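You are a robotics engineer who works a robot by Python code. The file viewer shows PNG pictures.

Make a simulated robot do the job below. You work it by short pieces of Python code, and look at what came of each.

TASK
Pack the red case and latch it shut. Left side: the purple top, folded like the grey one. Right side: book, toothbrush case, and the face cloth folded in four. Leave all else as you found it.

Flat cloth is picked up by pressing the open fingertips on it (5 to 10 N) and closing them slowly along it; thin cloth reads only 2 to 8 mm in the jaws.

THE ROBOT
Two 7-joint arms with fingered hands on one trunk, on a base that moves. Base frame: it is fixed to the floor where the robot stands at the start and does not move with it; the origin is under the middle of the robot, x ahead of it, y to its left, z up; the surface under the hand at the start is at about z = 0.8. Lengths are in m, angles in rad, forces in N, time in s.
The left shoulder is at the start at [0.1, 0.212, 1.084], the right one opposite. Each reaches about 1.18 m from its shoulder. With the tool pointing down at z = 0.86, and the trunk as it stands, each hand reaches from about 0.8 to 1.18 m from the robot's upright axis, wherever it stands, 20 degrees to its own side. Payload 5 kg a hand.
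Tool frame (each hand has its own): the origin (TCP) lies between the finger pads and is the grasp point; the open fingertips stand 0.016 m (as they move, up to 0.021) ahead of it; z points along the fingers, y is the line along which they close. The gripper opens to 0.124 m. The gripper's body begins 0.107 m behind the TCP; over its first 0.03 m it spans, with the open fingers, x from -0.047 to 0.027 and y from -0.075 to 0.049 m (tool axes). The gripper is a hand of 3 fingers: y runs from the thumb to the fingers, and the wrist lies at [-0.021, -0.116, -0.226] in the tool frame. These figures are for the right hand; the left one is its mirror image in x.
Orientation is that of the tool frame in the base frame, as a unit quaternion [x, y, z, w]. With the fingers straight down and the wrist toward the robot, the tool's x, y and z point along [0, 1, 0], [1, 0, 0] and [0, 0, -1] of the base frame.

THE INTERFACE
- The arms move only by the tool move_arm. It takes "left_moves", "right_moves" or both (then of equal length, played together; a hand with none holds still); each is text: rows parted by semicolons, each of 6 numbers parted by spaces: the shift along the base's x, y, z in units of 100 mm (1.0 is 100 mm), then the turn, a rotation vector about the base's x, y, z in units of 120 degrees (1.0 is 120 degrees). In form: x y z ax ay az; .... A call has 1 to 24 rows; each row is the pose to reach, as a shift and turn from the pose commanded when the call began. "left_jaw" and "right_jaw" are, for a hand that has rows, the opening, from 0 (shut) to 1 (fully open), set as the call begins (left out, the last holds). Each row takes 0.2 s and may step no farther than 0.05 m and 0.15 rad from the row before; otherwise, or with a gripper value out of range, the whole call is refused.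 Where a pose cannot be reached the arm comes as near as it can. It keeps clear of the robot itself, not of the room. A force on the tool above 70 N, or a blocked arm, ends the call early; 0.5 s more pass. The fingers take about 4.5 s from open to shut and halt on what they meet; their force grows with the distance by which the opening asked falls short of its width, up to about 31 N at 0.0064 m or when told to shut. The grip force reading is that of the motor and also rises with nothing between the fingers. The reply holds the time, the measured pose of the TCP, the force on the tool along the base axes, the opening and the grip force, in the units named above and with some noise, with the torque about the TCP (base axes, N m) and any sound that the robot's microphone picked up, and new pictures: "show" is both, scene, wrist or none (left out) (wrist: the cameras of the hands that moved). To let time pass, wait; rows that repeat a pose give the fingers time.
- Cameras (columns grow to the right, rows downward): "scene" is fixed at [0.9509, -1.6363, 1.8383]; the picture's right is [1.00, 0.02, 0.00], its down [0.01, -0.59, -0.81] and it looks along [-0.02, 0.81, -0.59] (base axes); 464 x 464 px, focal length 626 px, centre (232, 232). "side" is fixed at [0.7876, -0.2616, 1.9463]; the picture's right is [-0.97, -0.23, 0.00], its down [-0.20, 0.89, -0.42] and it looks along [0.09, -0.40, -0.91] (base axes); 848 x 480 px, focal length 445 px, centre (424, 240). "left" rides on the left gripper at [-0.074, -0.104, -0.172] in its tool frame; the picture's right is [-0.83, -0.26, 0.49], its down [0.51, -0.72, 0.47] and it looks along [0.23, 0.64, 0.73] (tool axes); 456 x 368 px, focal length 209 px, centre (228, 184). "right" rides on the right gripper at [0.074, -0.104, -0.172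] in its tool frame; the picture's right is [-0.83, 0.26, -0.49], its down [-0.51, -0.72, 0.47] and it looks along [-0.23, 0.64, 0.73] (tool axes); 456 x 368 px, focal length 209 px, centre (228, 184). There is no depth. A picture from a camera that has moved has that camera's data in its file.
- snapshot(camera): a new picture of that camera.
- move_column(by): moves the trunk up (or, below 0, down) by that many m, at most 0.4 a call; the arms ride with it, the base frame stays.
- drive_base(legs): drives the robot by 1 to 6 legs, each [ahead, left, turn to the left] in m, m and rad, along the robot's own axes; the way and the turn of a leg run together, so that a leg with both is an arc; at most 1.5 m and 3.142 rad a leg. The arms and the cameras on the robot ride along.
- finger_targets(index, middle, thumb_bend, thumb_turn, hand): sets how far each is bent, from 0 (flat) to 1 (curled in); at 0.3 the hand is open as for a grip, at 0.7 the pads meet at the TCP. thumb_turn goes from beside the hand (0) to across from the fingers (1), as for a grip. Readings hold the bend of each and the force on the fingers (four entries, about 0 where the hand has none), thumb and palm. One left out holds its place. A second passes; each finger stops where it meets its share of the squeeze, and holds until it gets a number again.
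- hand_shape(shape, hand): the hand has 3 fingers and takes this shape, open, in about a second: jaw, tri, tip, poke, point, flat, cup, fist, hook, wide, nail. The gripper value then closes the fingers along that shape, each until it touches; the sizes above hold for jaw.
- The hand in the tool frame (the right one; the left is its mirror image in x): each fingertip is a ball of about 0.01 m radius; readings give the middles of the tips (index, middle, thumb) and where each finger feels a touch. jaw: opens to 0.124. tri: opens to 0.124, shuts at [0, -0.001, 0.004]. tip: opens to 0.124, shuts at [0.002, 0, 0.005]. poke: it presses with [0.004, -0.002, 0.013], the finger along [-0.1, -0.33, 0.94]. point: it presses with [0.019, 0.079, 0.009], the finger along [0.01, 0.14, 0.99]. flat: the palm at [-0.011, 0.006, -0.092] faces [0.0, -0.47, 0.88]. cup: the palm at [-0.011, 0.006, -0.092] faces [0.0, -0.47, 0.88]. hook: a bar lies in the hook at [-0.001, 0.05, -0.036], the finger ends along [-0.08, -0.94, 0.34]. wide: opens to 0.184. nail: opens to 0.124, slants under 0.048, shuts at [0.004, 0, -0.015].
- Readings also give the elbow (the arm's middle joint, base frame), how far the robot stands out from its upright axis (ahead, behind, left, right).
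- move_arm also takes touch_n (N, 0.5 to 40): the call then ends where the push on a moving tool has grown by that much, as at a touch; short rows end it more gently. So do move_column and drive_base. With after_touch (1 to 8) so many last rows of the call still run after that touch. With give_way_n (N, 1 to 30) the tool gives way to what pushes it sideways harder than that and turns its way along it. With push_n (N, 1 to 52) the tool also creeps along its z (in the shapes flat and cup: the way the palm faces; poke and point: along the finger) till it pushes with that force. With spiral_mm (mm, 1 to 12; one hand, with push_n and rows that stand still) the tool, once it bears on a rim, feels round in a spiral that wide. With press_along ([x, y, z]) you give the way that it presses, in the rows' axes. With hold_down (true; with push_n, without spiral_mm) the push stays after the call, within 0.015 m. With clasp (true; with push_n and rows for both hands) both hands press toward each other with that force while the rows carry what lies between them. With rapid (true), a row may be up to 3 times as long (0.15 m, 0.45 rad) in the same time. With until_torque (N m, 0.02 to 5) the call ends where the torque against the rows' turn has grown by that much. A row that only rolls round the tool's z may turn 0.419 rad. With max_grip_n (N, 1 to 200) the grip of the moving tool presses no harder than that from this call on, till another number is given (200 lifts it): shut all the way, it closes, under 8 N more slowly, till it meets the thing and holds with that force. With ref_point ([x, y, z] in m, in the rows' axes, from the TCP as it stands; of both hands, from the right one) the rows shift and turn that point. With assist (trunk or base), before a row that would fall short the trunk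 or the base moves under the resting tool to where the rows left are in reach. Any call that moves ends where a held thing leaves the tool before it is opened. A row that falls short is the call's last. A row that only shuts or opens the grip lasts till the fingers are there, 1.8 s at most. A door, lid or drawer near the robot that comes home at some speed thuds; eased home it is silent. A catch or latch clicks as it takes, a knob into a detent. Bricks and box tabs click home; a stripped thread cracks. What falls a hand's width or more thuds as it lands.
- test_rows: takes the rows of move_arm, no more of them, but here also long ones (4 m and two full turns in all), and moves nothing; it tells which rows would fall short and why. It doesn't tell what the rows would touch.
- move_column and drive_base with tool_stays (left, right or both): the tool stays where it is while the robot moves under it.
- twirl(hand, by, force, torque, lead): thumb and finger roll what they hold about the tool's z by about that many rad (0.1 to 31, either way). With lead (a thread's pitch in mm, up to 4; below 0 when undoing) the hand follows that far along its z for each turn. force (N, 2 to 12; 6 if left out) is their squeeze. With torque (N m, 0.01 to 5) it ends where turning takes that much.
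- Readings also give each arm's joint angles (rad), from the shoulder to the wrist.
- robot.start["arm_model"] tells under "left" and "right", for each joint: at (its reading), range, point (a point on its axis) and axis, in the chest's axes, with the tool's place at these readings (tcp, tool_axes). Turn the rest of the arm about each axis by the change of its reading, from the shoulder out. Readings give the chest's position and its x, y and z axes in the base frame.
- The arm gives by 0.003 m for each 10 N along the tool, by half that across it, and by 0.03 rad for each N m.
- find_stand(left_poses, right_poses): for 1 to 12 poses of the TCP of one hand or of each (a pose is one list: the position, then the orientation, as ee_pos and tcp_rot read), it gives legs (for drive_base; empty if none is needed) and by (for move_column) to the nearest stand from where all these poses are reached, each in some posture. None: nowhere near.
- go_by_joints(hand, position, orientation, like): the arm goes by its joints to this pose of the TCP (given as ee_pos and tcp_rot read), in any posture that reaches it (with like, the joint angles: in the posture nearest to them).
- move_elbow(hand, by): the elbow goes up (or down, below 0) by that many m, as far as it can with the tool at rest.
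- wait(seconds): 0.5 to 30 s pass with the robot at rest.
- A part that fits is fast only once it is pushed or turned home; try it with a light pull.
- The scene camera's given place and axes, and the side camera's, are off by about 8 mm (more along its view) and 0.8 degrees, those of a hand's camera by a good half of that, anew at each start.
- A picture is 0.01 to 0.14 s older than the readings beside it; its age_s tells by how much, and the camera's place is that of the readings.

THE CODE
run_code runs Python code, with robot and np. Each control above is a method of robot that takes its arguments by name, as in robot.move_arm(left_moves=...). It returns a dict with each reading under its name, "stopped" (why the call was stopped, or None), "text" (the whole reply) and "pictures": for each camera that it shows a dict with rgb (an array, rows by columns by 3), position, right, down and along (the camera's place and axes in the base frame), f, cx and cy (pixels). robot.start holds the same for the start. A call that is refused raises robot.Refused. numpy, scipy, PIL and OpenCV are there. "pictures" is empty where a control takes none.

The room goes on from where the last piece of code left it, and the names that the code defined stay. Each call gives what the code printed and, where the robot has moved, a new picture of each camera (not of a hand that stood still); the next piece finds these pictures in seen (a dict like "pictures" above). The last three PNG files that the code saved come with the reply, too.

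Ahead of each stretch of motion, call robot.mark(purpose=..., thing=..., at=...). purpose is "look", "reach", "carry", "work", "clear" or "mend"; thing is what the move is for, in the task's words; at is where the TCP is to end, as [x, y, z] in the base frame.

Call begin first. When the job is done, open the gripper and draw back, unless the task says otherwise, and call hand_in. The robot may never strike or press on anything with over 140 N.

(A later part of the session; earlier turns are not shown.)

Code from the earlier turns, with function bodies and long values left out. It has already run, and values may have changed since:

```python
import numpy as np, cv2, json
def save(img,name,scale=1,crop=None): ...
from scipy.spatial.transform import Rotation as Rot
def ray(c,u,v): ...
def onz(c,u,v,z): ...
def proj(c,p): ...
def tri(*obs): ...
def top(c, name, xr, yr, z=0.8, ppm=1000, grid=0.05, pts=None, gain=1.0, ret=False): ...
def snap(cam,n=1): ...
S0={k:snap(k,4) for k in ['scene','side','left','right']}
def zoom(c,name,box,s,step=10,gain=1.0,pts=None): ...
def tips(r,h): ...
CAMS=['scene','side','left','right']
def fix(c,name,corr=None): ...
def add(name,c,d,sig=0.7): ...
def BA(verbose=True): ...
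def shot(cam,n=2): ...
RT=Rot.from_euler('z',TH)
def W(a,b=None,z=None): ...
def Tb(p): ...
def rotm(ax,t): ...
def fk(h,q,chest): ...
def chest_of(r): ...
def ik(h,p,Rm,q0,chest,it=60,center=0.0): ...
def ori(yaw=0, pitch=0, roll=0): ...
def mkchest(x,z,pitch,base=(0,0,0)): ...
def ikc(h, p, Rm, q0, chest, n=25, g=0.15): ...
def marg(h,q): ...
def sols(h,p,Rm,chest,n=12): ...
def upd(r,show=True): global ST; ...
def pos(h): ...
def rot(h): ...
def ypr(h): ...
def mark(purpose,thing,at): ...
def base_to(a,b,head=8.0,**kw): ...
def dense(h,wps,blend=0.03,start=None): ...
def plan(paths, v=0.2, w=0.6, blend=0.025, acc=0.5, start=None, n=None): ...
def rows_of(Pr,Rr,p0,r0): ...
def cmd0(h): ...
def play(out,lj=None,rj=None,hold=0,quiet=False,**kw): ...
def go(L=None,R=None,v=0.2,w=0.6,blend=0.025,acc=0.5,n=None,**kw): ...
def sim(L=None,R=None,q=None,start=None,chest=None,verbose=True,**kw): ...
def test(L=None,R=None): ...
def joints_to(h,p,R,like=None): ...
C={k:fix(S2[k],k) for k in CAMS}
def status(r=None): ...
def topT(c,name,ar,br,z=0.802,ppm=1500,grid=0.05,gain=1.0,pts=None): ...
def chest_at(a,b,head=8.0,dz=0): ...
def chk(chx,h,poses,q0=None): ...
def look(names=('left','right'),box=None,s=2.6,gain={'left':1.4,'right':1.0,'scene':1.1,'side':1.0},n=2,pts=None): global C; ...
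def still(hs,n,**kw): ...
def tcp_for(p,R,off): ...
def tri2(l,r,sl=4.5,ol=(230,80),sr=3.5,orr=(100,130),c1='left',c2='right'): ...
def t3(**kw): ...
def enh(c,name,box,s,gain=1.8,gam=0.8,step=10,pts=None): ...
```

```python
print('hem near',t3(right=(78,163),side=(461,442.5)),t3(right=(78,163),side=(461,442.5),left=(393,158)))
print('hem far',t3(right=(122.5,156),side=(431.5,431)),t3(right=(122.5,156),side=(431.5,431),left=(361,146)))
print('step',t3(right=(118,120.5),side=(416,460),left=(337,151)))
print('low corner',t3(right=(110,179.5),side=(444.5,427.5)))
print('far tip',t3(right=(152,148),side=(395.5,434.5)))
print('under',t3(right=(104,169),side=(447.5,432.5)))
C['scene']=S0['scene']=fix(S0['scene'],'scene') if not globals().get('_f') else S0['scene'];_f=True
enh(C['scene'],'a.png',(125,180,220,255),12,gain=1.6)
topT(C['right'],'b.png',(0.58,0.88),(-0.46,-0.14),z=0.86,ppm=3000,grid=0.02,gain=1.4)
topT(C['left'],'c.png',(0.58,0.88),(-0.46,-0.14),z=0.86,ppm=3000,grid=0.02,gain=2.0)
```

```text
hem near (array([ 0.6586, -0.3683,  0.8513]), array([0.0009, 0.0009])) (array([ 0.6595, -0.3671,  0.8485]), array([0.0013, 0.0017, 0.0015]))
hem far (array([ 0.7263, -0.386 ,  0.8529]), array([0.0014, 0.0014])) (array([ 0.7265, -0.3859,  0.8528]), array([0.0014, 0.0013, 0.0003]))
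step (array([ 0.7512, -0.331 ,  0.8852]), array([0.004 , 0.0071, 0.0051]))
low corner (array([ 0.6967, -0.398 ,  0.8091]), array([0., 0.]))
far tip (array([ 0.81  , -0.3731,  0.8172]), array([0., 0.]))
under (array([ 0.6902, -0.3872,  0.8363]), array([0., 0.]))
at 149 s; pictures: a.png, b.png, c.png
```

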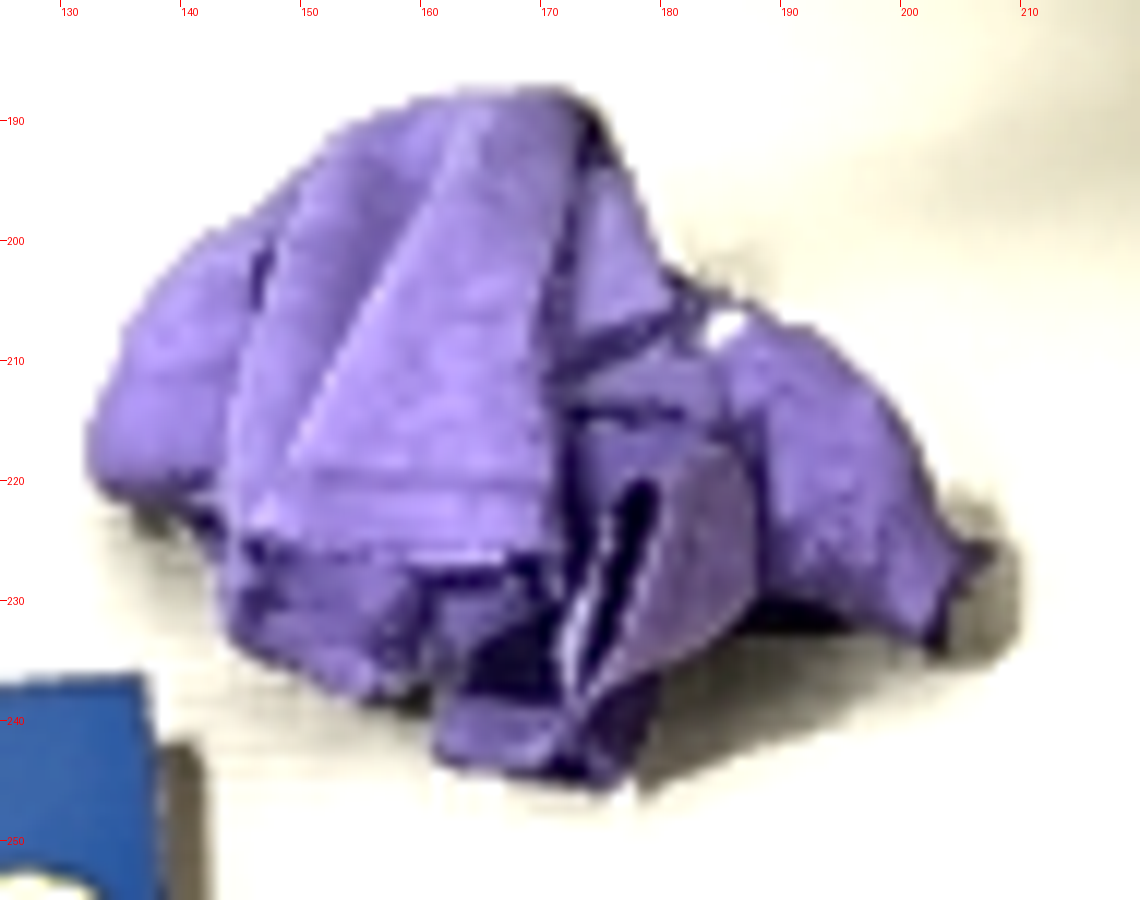

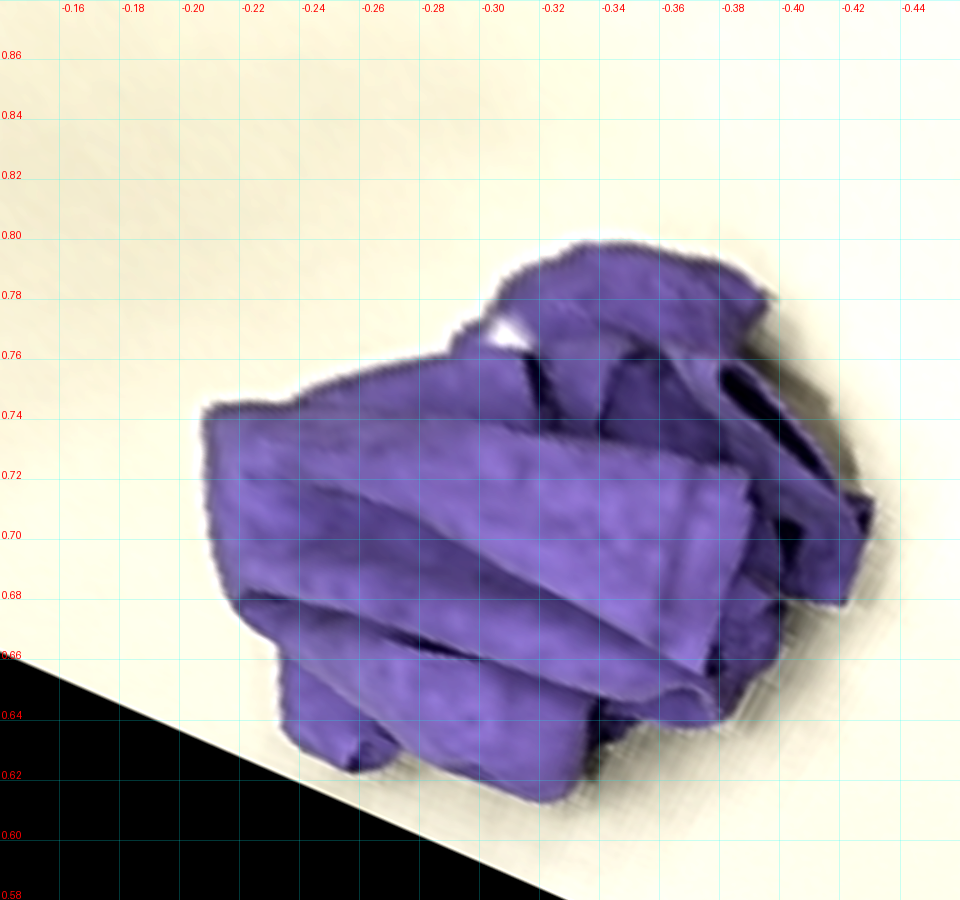

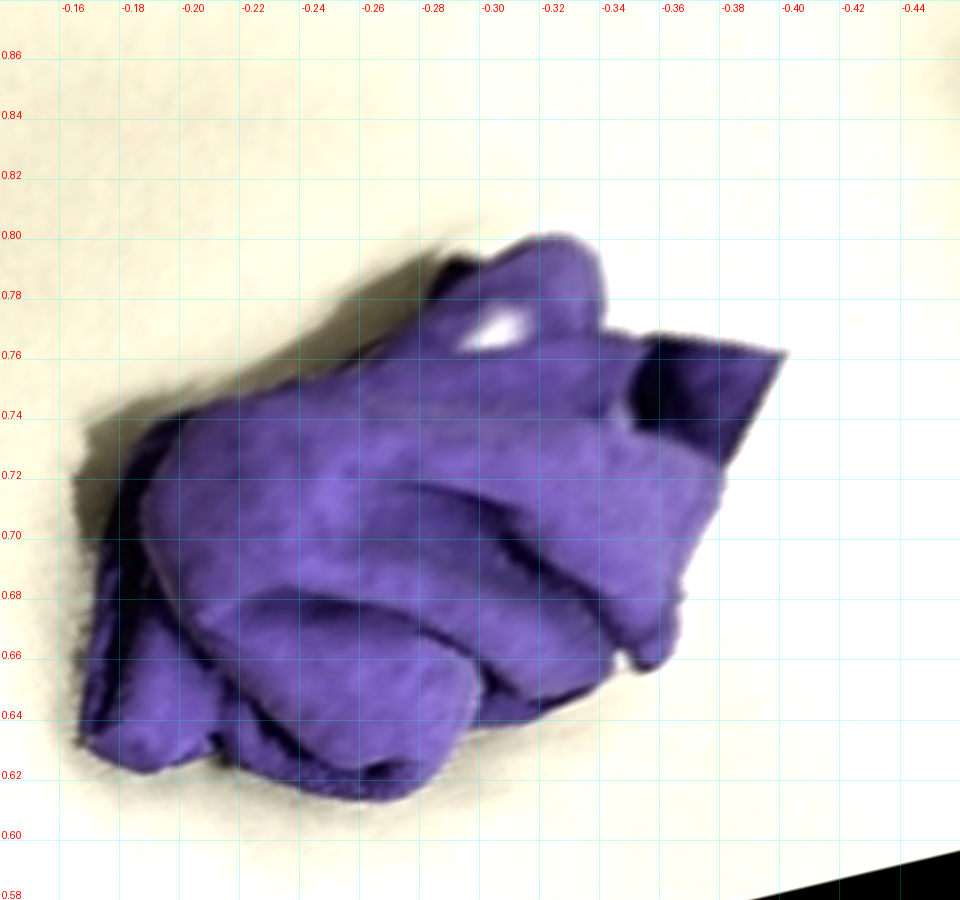

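```python
mark('reach','purple top',(0.695,-0.358,0.853))
R0=ori(-12,0)
wp=[((0.69,-0.40,0.97),ori(-5,0)),((0.694,-0.36,0.91),R0),((0.694,-0.36,0.853),R0)]
sim(R=wp)
go(R=wp,v=0.18,rj=0.52)
look(('right','left'),s=[3.5,5],box=[(100,100,330,330),(280,100,456,280)])
```

```text
right rows 11 min margin 0.56 max err 0.000 q end [ 1.75  0.41 -1.55  1.62  0.66 -1.43  1.51] elbow end [ 0.4  -0.76  1.12] elbow zmin 1.12
t 152.1 stopped: None
  L [ 0.6826 -0.0515  1.0998] ypr [-33.8  10.5   0.1] w 0.0278 g 0.0 F [ 0.3  0.1 -0.1] ff [0.0, 0.0, 0.0, 0.0, 0.0, 0.0] q [ 1.49  1.04 -0.72  1.72  1.41 -1.14 -0.08]
  R [ 0.6939 -0.36    0.8536] ypr [-11.6  -0.    0.2] w 0.0616 g 0.0 F [ 0.7 -0.4  0.1] ff [0.0, 0.0, 0.1, 0.0, 0.0, 0.0] q [ 1.6   0.4  -1.36  1.63  0.55 -1.5   1.39]
at 152 s; pictures: scene, right, side, a.png, b.png
```

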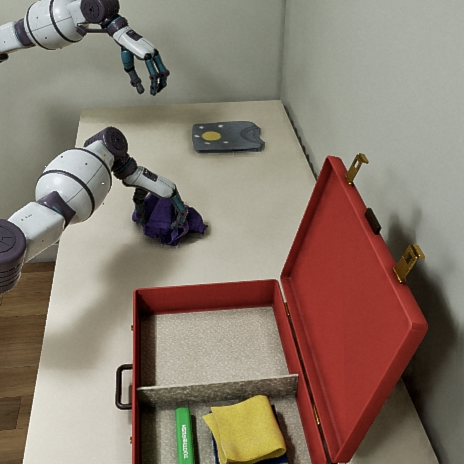

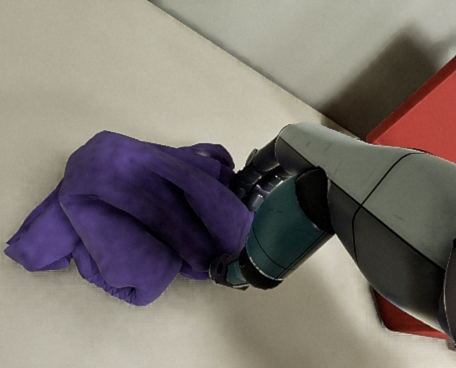

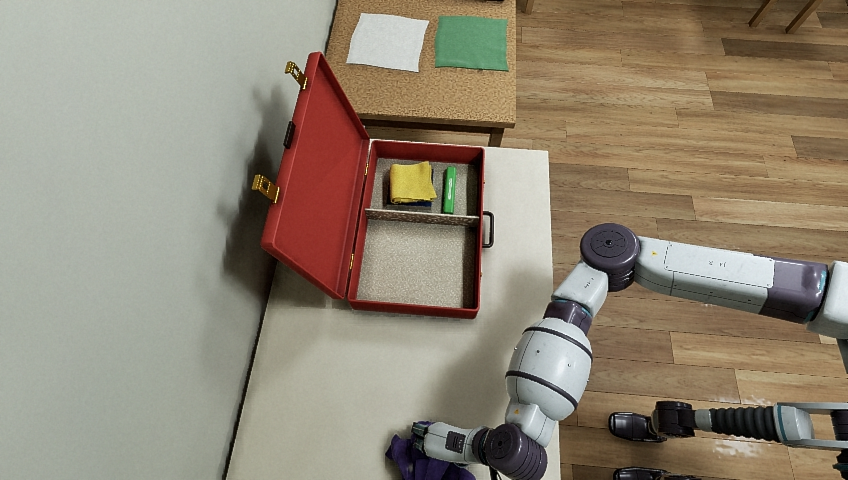

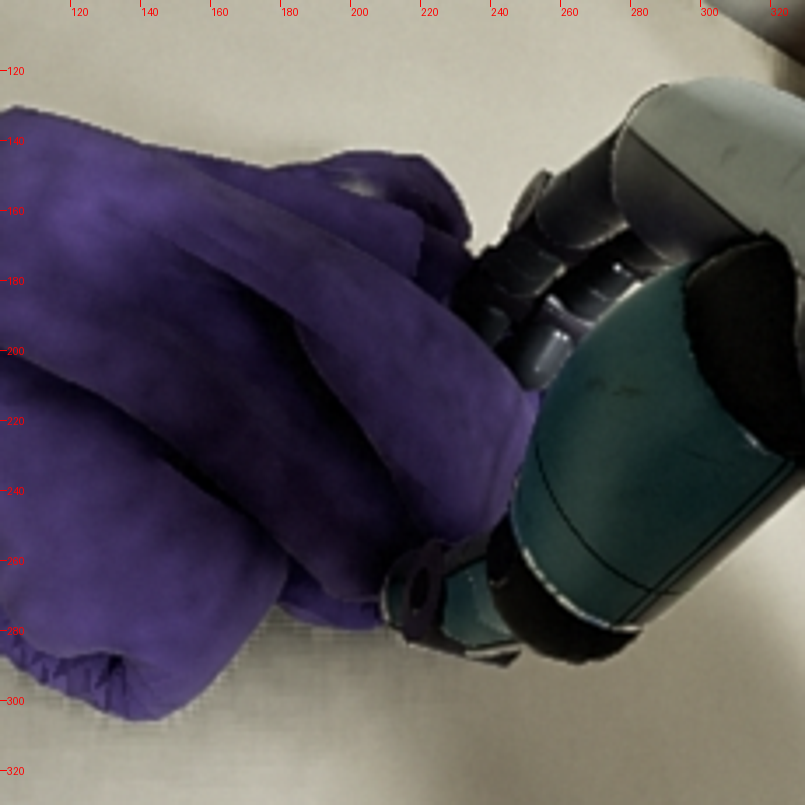

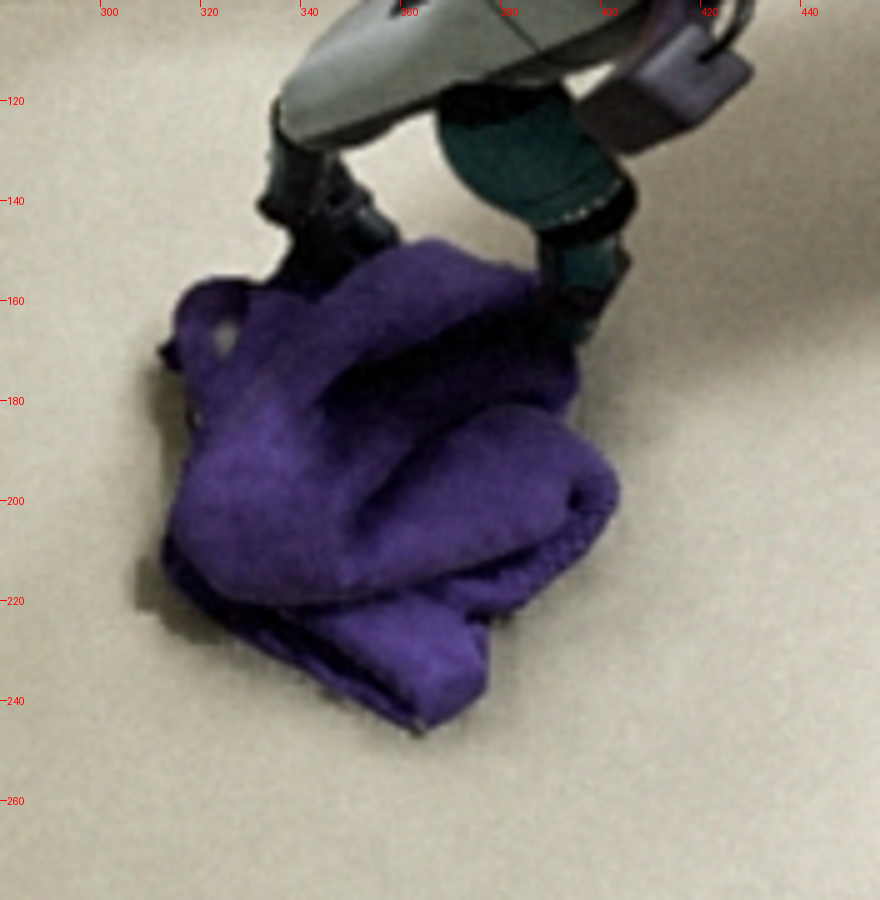

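```python
mark('work','purple top',(0.74,-0.36,1.4))
r=still(('right',),9,right_jaw=0,max_grip_n=30)
wp=[((0.70,-0.34,1.05),ori(0,8)),((0.74,-0.36,1.40),ori(20,50))]
sim(R=wp)
go(R=wp,v=0.2)
look(('left','right','scene'),s=[2.5,2.5,3.5],box=[(0,0,456,368),(0,0,456,368),(40,0,330,300)])
```

```text
t 156.9 stopped: None
  > left_mean force: [0.27, 0.16, -0.04]
  > right_mean force: [0.73, -0.38, 0.02]
  L [ 0.6827 -0.0515  1.0996] ypr [-33.8  10.5   0.1] w 0.0278 g 0.1 F [0.3 0.2 0. ] ff [0.0, 0.0, 0.0, 0.0, 0.0, 0.0] q [ 1.49  1.04 -0.72  1.72  1.41 -1.14 -0.08]
  R [ 0.6939 -0.3604  0.8536] ypr [-11.6  -0.    0.2] w 0.0 g 30.8 F [ 0.7 -0.3  0. ] ff [0.1, 0.0, 0.1, 0.0, 0.0, 0.0] q [ 1.6   0.4  -1.36  1.63  0.55 -1.5   1.39]
right rows 16 min margin 0.52 max err 0.000 q end [ 1.89  0.52 -0.93  1.86  0.45 -1.12  0.88] elbow end [ 0.39 -0.81  1.21] elbow zmin 1.09
t 160.6 stopped: None
  L [ 0.6829 -0.0516  1.0995] ypr [-33.8  10.4  -0. ] w 0.0278 g 0.0 F [0.2 0.1 0.1] ff [0.0, 0.1, 0.1, 0.0, 0.0, 0.1] q [ 1.48  1.04 -0.72  1.72  1.41 -1.14 -0.08]
  R [ 0.7401 -0.3606  1.401 ] ypr [20.1 49.9  0.1] w 0.0 g 29.6 F [ 1.4 -0.8 -2. ] ff [0.0, 0.0, 0.0, 0.0, 0.1, 0.1] q [ 2.    0.58 -1.08  1.86  0.48 -1.06  1.  ]
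at 162 s; pictures: scene, right, side, a.png, b.png, c.png
```

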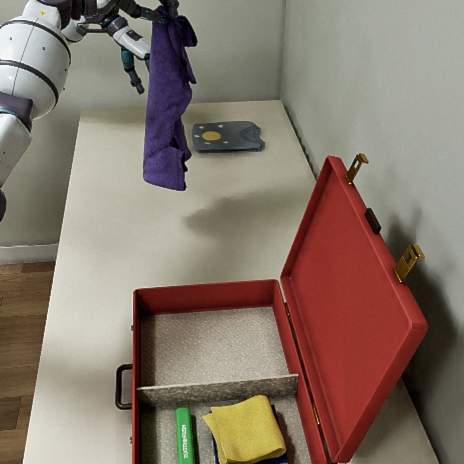

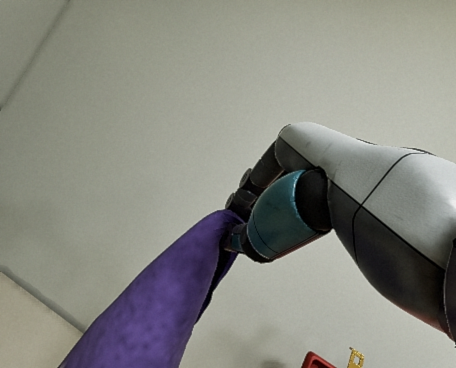

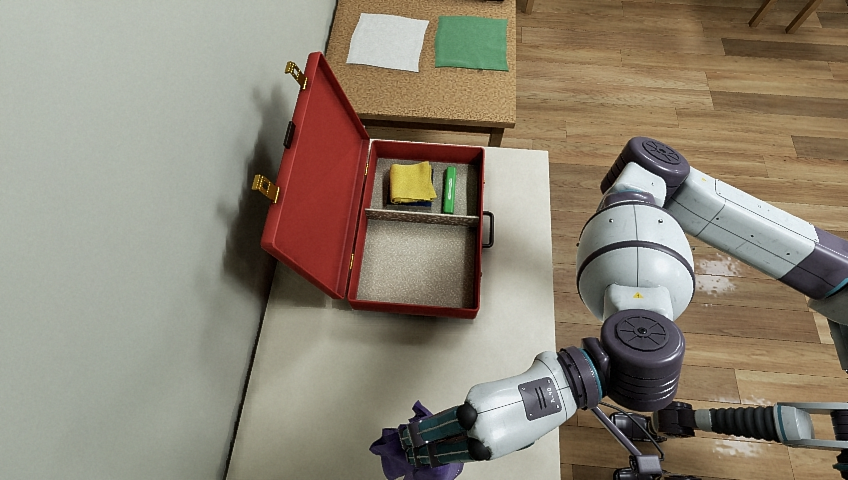

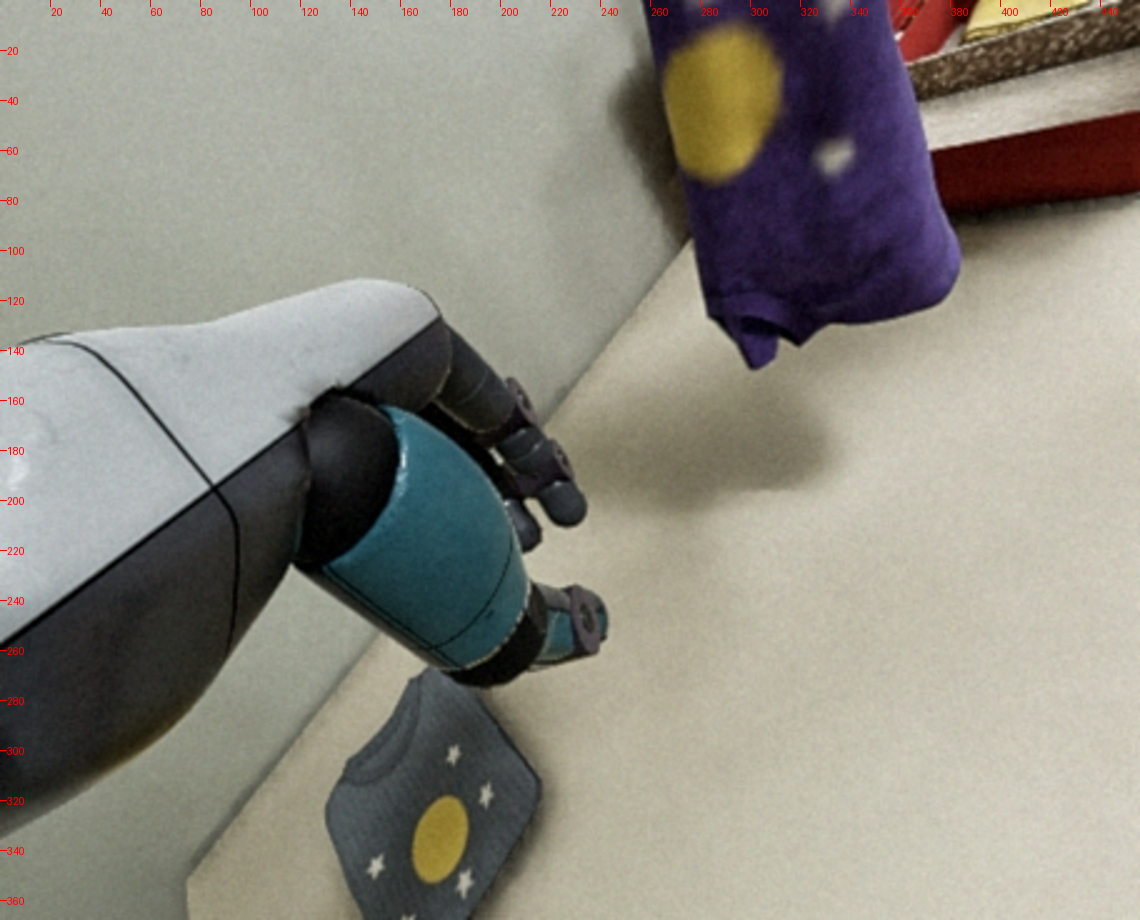

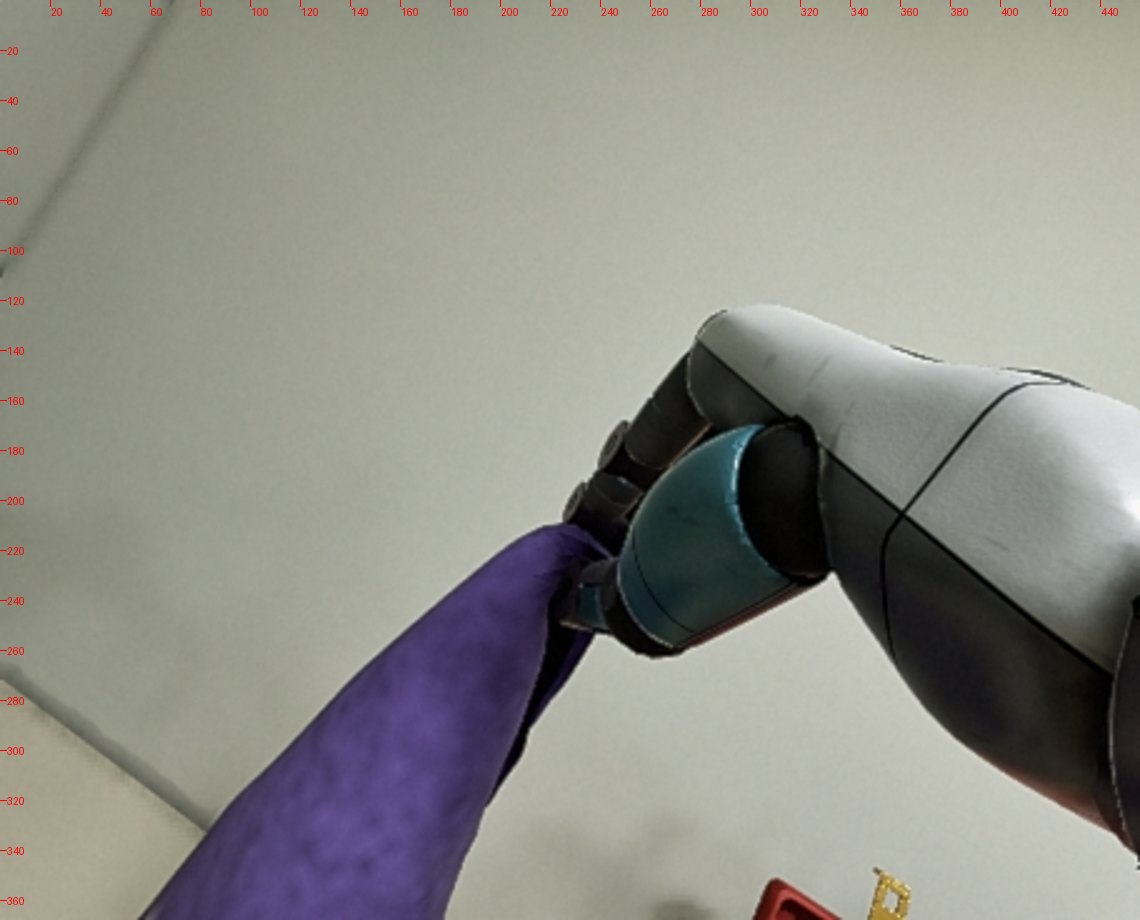

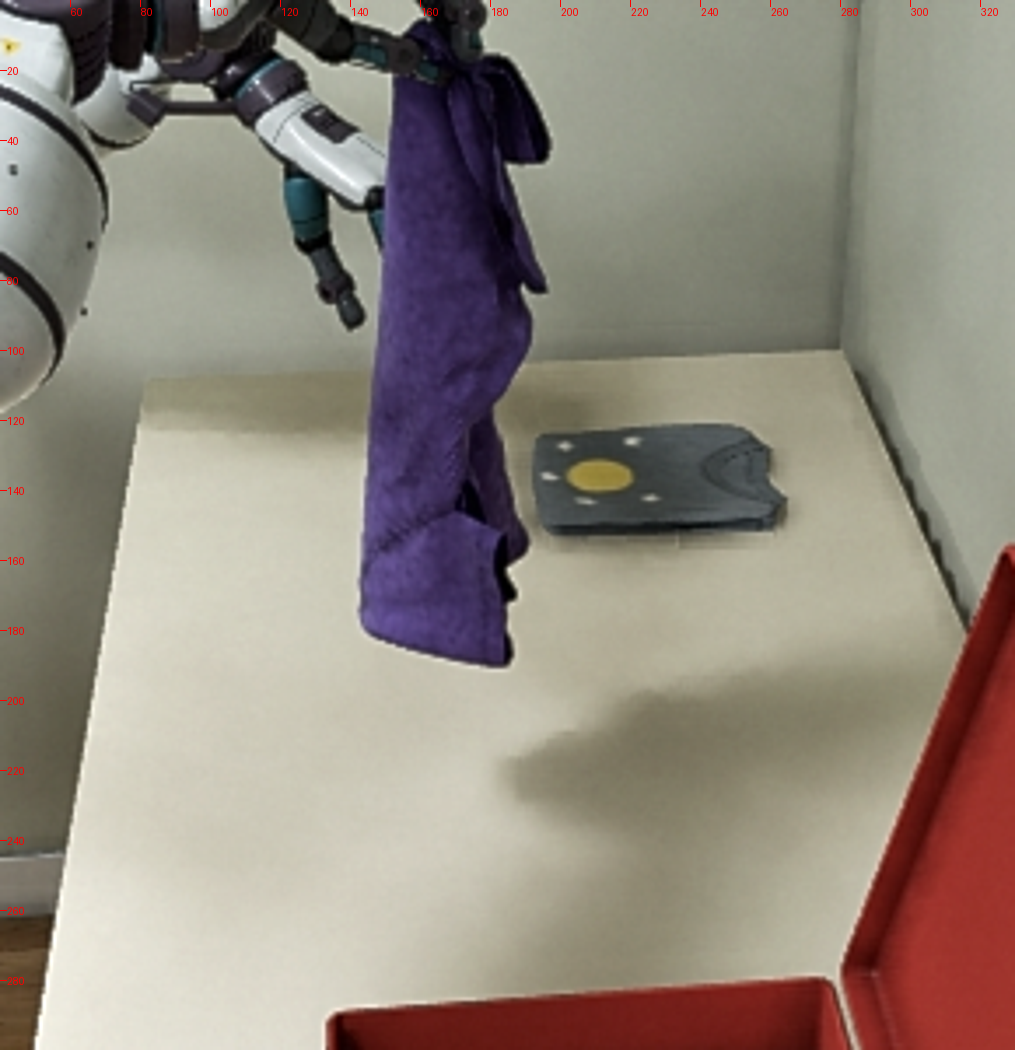

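```python
for k in CAMS: C[k]=shot(k,5)
enh(C['scene'],'a.png',(125,0,215,200),6,gain=1.7)
enh(C['left'],'b.png',(240,0,400,160),6.5,gain=2.3)
enh(C['side'],'c.png',(355,385,480,480),8,gain=1.6)
```

```text
at 162 s; pictures: a.png, b.png, c.png
```

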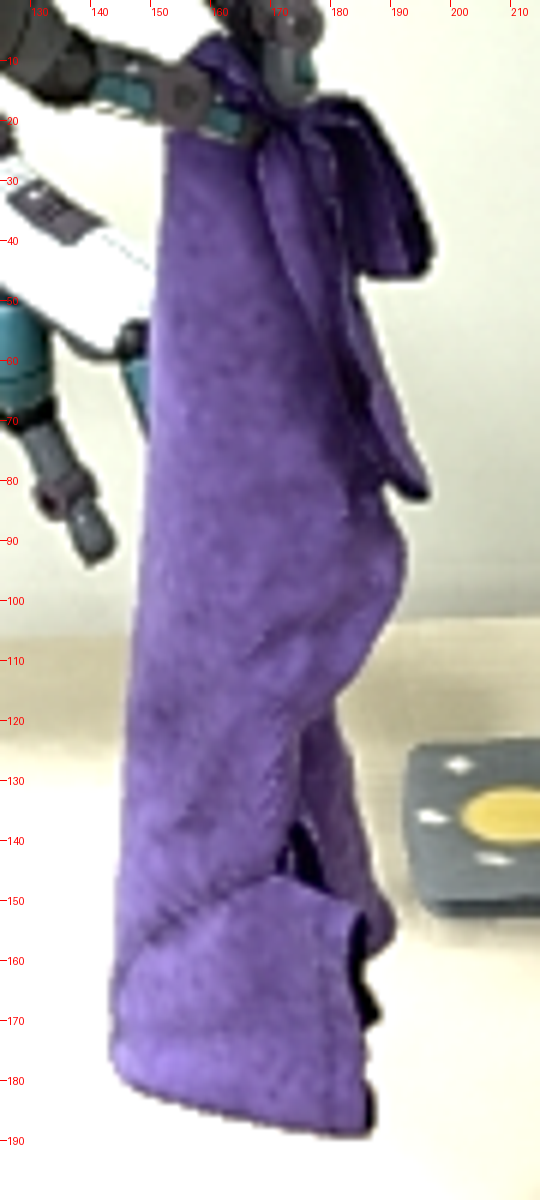

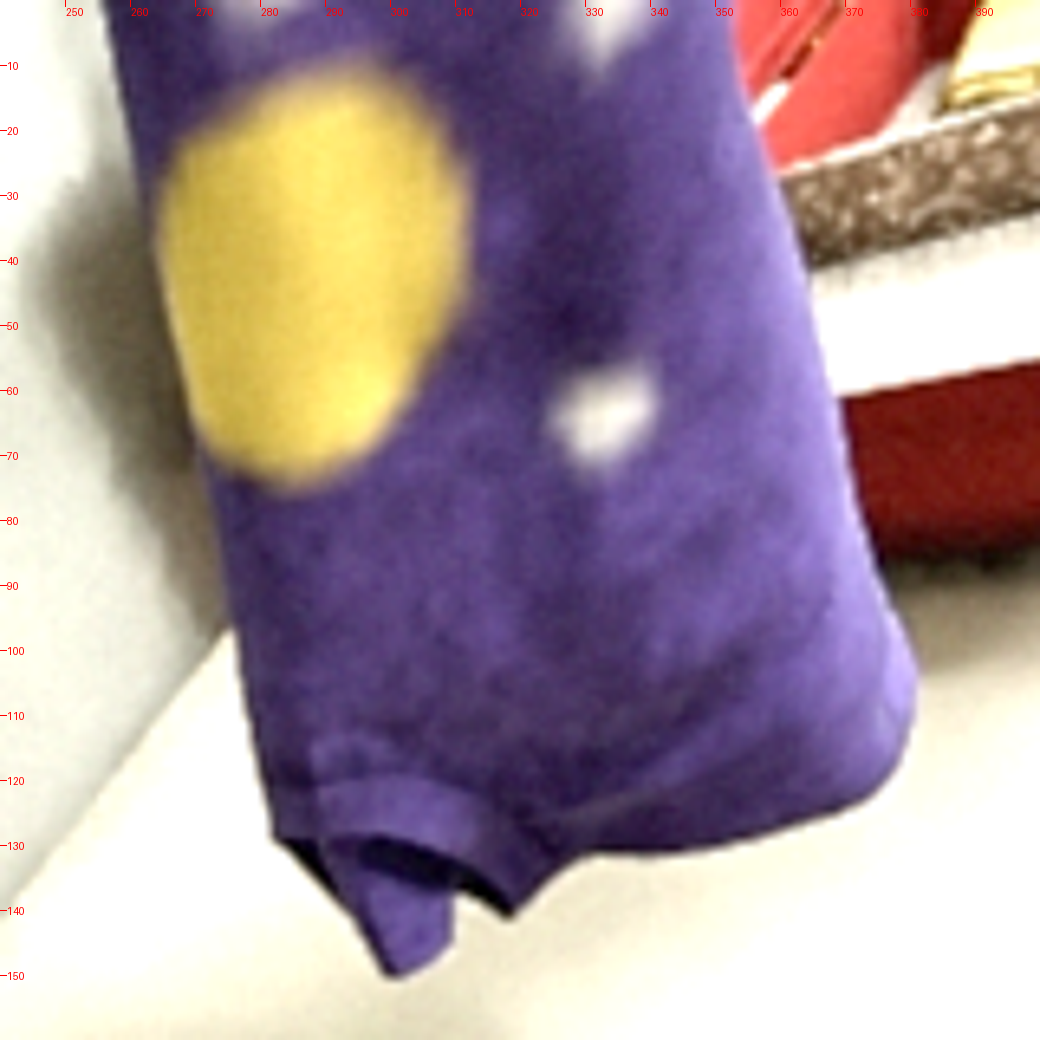

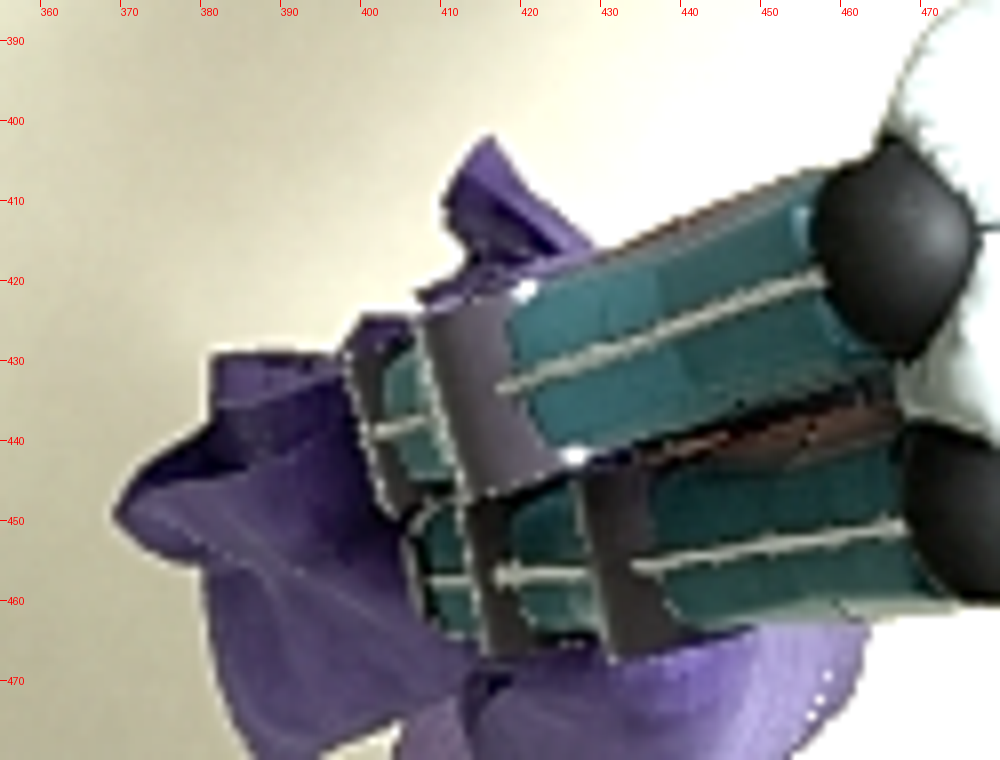

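```python
def frame(z,y):
    z=np.array(z,float);z/=np.linalg.norm(z);y=np.array(y,float);y-=z*(y@z);y/=np.linalg.norm(y)
    return RT*Rot.from_matrix(np.stack([np.cross(y,z),y,z],1))
mark('reach','purple top',(0.74,-0.27,1.02))
Lw=[((0.70,-0.08,1.08),frame((0.25,-1,-0.35),(1,0,0)))];Rw=[((0.74,-0.39,1.41),ori(100,45))]
sim(L=Lw,R=Rw);test(L=Lw,R=Rw)
go(L=Lw,R=Rw,v=0.15,w=0.5,lj=0.4)
upd(robot.wait(seconds=0.7),False)
for k in CAMS: C[k]=shot(k,3)
enh(C['scene'],'a.png',(105,0,235,210),5.5,gain=1.7)
enh(C['left'],'b.png',(0,0,456,368),2.7,gain=2.0,step=20)
```

```text
left rows 14 min margin 0.80 max err 0.000 q end [ 0.88  0.7  -0.02  1.71  1.47 -0.9   0.68] elbow end [0.14 0.13 0.93] elbow zmin 0.93
right rows 14 min margin 0.41 max err 0.000 q end [ 1.97  0.23 -0.52  0.8   2.09 -1.6  -0.95] elbow end [ 0.43 -0.69  1.26] elbow zmin 1.18
every row is in reach
left fingertips at the last pose, as now bent (base frame): [[0.728, 0.019, 1.088], [0.728, 0.027, 1.065], [0.682, 0.006, 1.077]]
right fingertips at the last pose, as now bent (base frame): [[0.777, -0.276, 1.413], [0.796, -0.269, 1.411], [0.788, -0.29, 1.398]]
t 166.0 stopped: None
  L [ 0.6998 -0.0799  1.0801] ypr [ -0.2  13.3 -70.9] w 0.0481 g 0.1 F [0.2 0.4 0. ] ff [0.0, 0.0, 0.0, 0.0, 0.1, 0.0] q [ 1.02  1.06 -0.48  1.7   1.84 -0.51  0.62]
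  R [ 0.7397 -0.3906  1.4102] ypr [100.2  45.2  -0.2] w 0.0 g 30.4 F [ 1.3 -0.4 -1. ] ff [0.1, 0.0, 0.1, 0.0, 0.0, 0.0] q [ 2.04  0.31 -0.79  0.8   2.35 -1.51 -1.02]
at 168 s; pictures: scene, right, left, side, a.png, b.png
```

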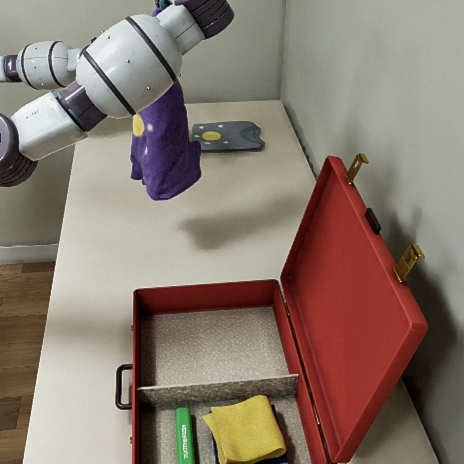

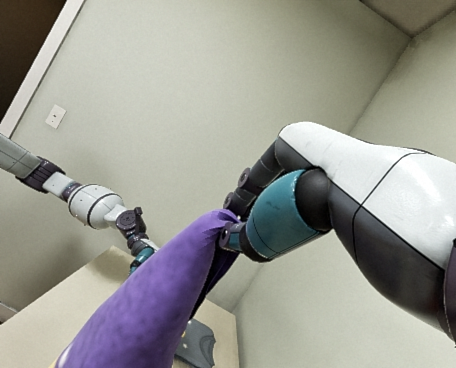

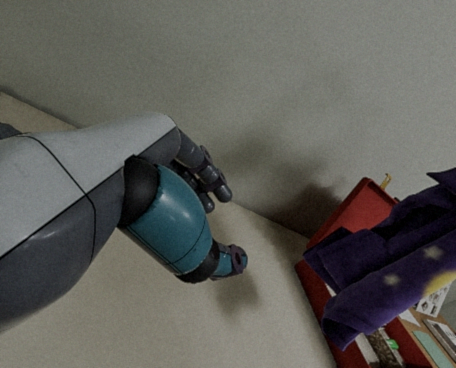

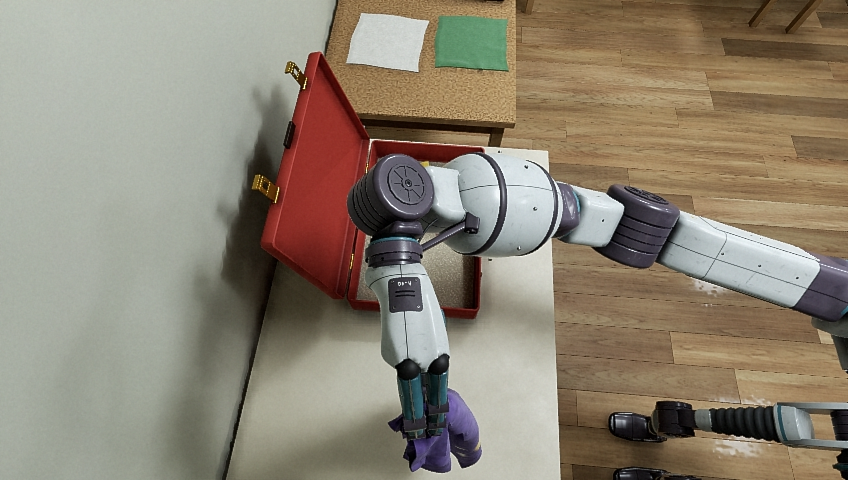

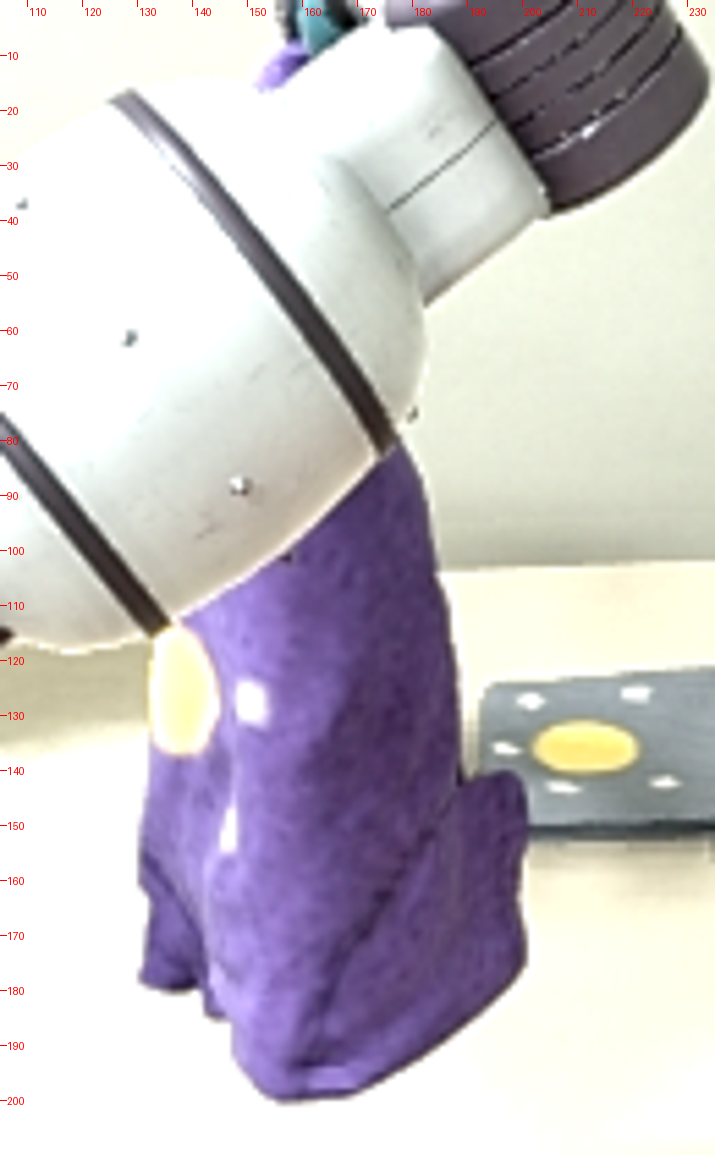

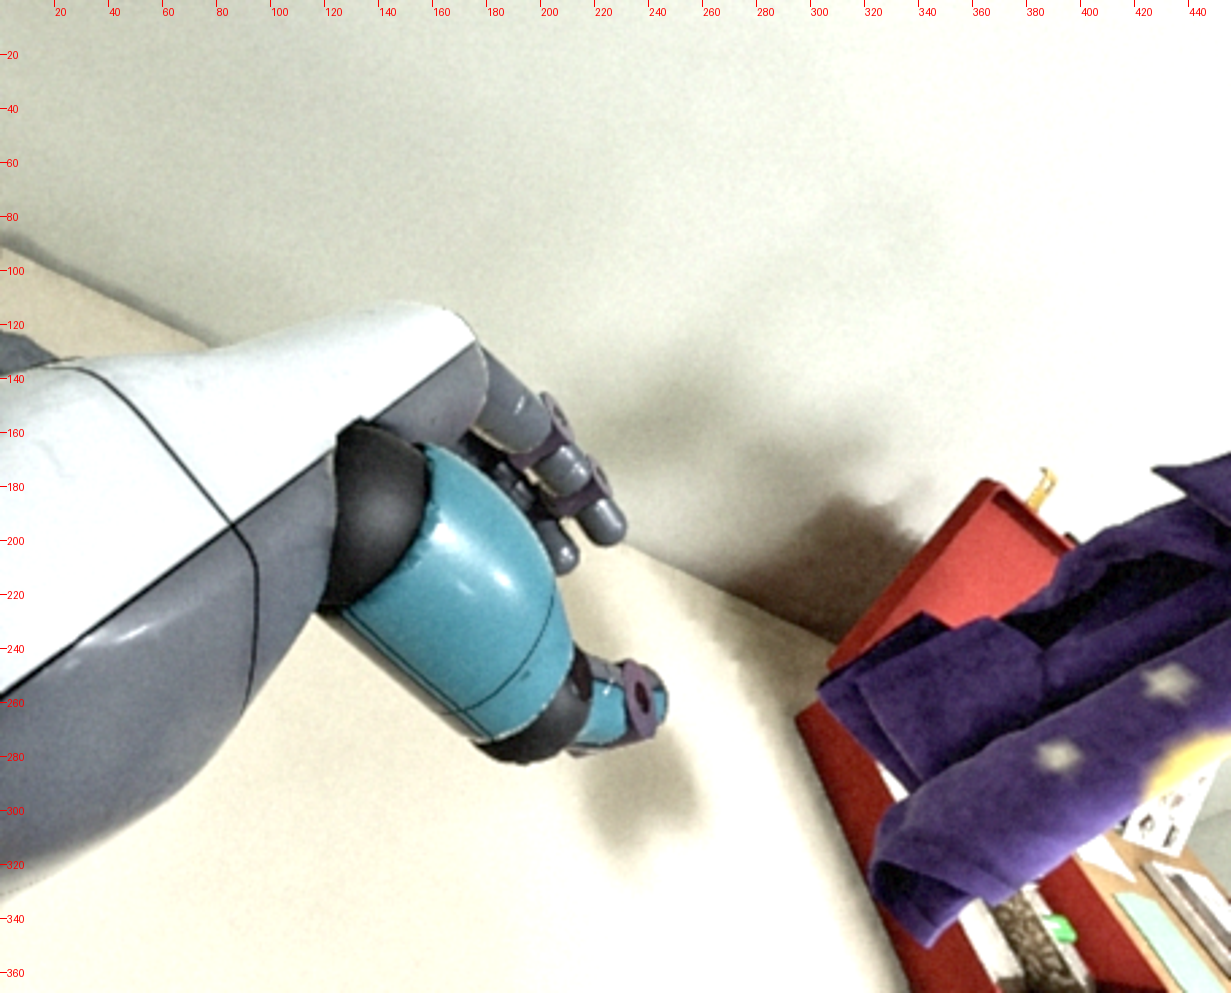

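```python
def virt(c,target,f=900,size=(900,1000),up=(0,0,1)):
    o=np.array(c['position']);al=W(target)-o;al/=np.linalg.norm(al)
    rt=np.cross(al,W(up));rt/=np.linalg.norm(rt);dn=np.cross(al,rt)
    v=dict(position=o,right=rt,down=dn,along=al,f=f,cx=size[0]/2,cy=size[1]/2)
    U,V=np.meshgrid(np.arange(size[0])+.5,np.arange(size[1])+.5)
    d=al+rt*((U-v['cx'])/f)[...,None]+dn*((V-v['cy'])/f)[...,None]
    uv=proj(c,o+d).astype(np.float32)-0.5;uv[d@np.array(c['along'])<0.05]=-100
    v['rgb']=cv2.remap(c['rgb'],uv[...,0],uv[...,1],cv2.INTER_CUBIC);return v
def vshow(key,c,target,name,gain=2.2,f=900,size=(900,1000),up=(0,0,1),pts=None):
    C[key]=virt(c,target,f,size,up);enh(C[key],name,(0,0,*size),1,gain=gain,step=50,pts=None if pts is None else [W(p) for p in pts])
C['left']=shot('left',8)
vshow('vl',C['left'],(0.75,-0.37,1.08),'a.png',gain=3.0,f=1100)
```

```text
at 168 s; pictures: a.png
```

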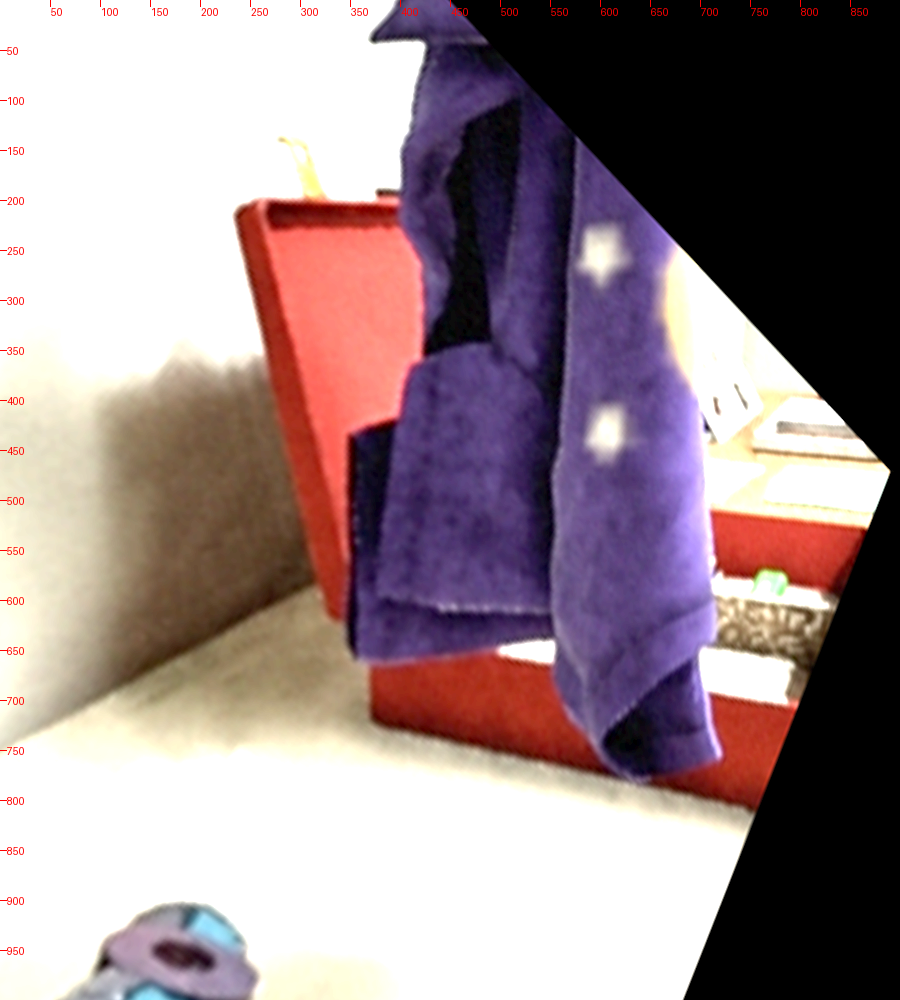

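```python
def epi(src,u,v,z0=0.9,z1=1.45,n=9,d0=0.3,d1=0.65):
    o,d=ray(C[src],u,v);return [o+d*t for t in np.linspace(d0,d1,n)]
C['side']=shot('side',6);C['right']=shot('right',4)
E=epi('vl',372,40,d0=0.40,d1=0.60,n=11)
print(np.array([Tb(p) for p in E]))
enh(C['side'],'a.png',(370,375,500,480),9,gain=1.6,pts=E)
enh(C['right'],'b.png',(40,180,300,368),4,gain=1.3,pts=E)
```

```text
[[ 0.7523 -0.3148  1.2514]
 [ 0.7621 -0.332   1.2543]
 [ 0.7719 -0.3493  1.2572]
 [ 0.7816 -0.3665  1.2601]
 [ 0.7914 -0.3837  1.263 ]
 [ 0.8012 -0.4009  1.2659]
 [ 0.8109 -0.4181  1.2688]
 [ 0.8207 -0.4353  1.2717]
 [ 0.8305 -0.4525  1.2746]
 [ 0.8403 -0.4697  1.2775]
 [ 0.85   -0.4869  1.2804]]
at 168 s; pictures: a.png, b.png
```

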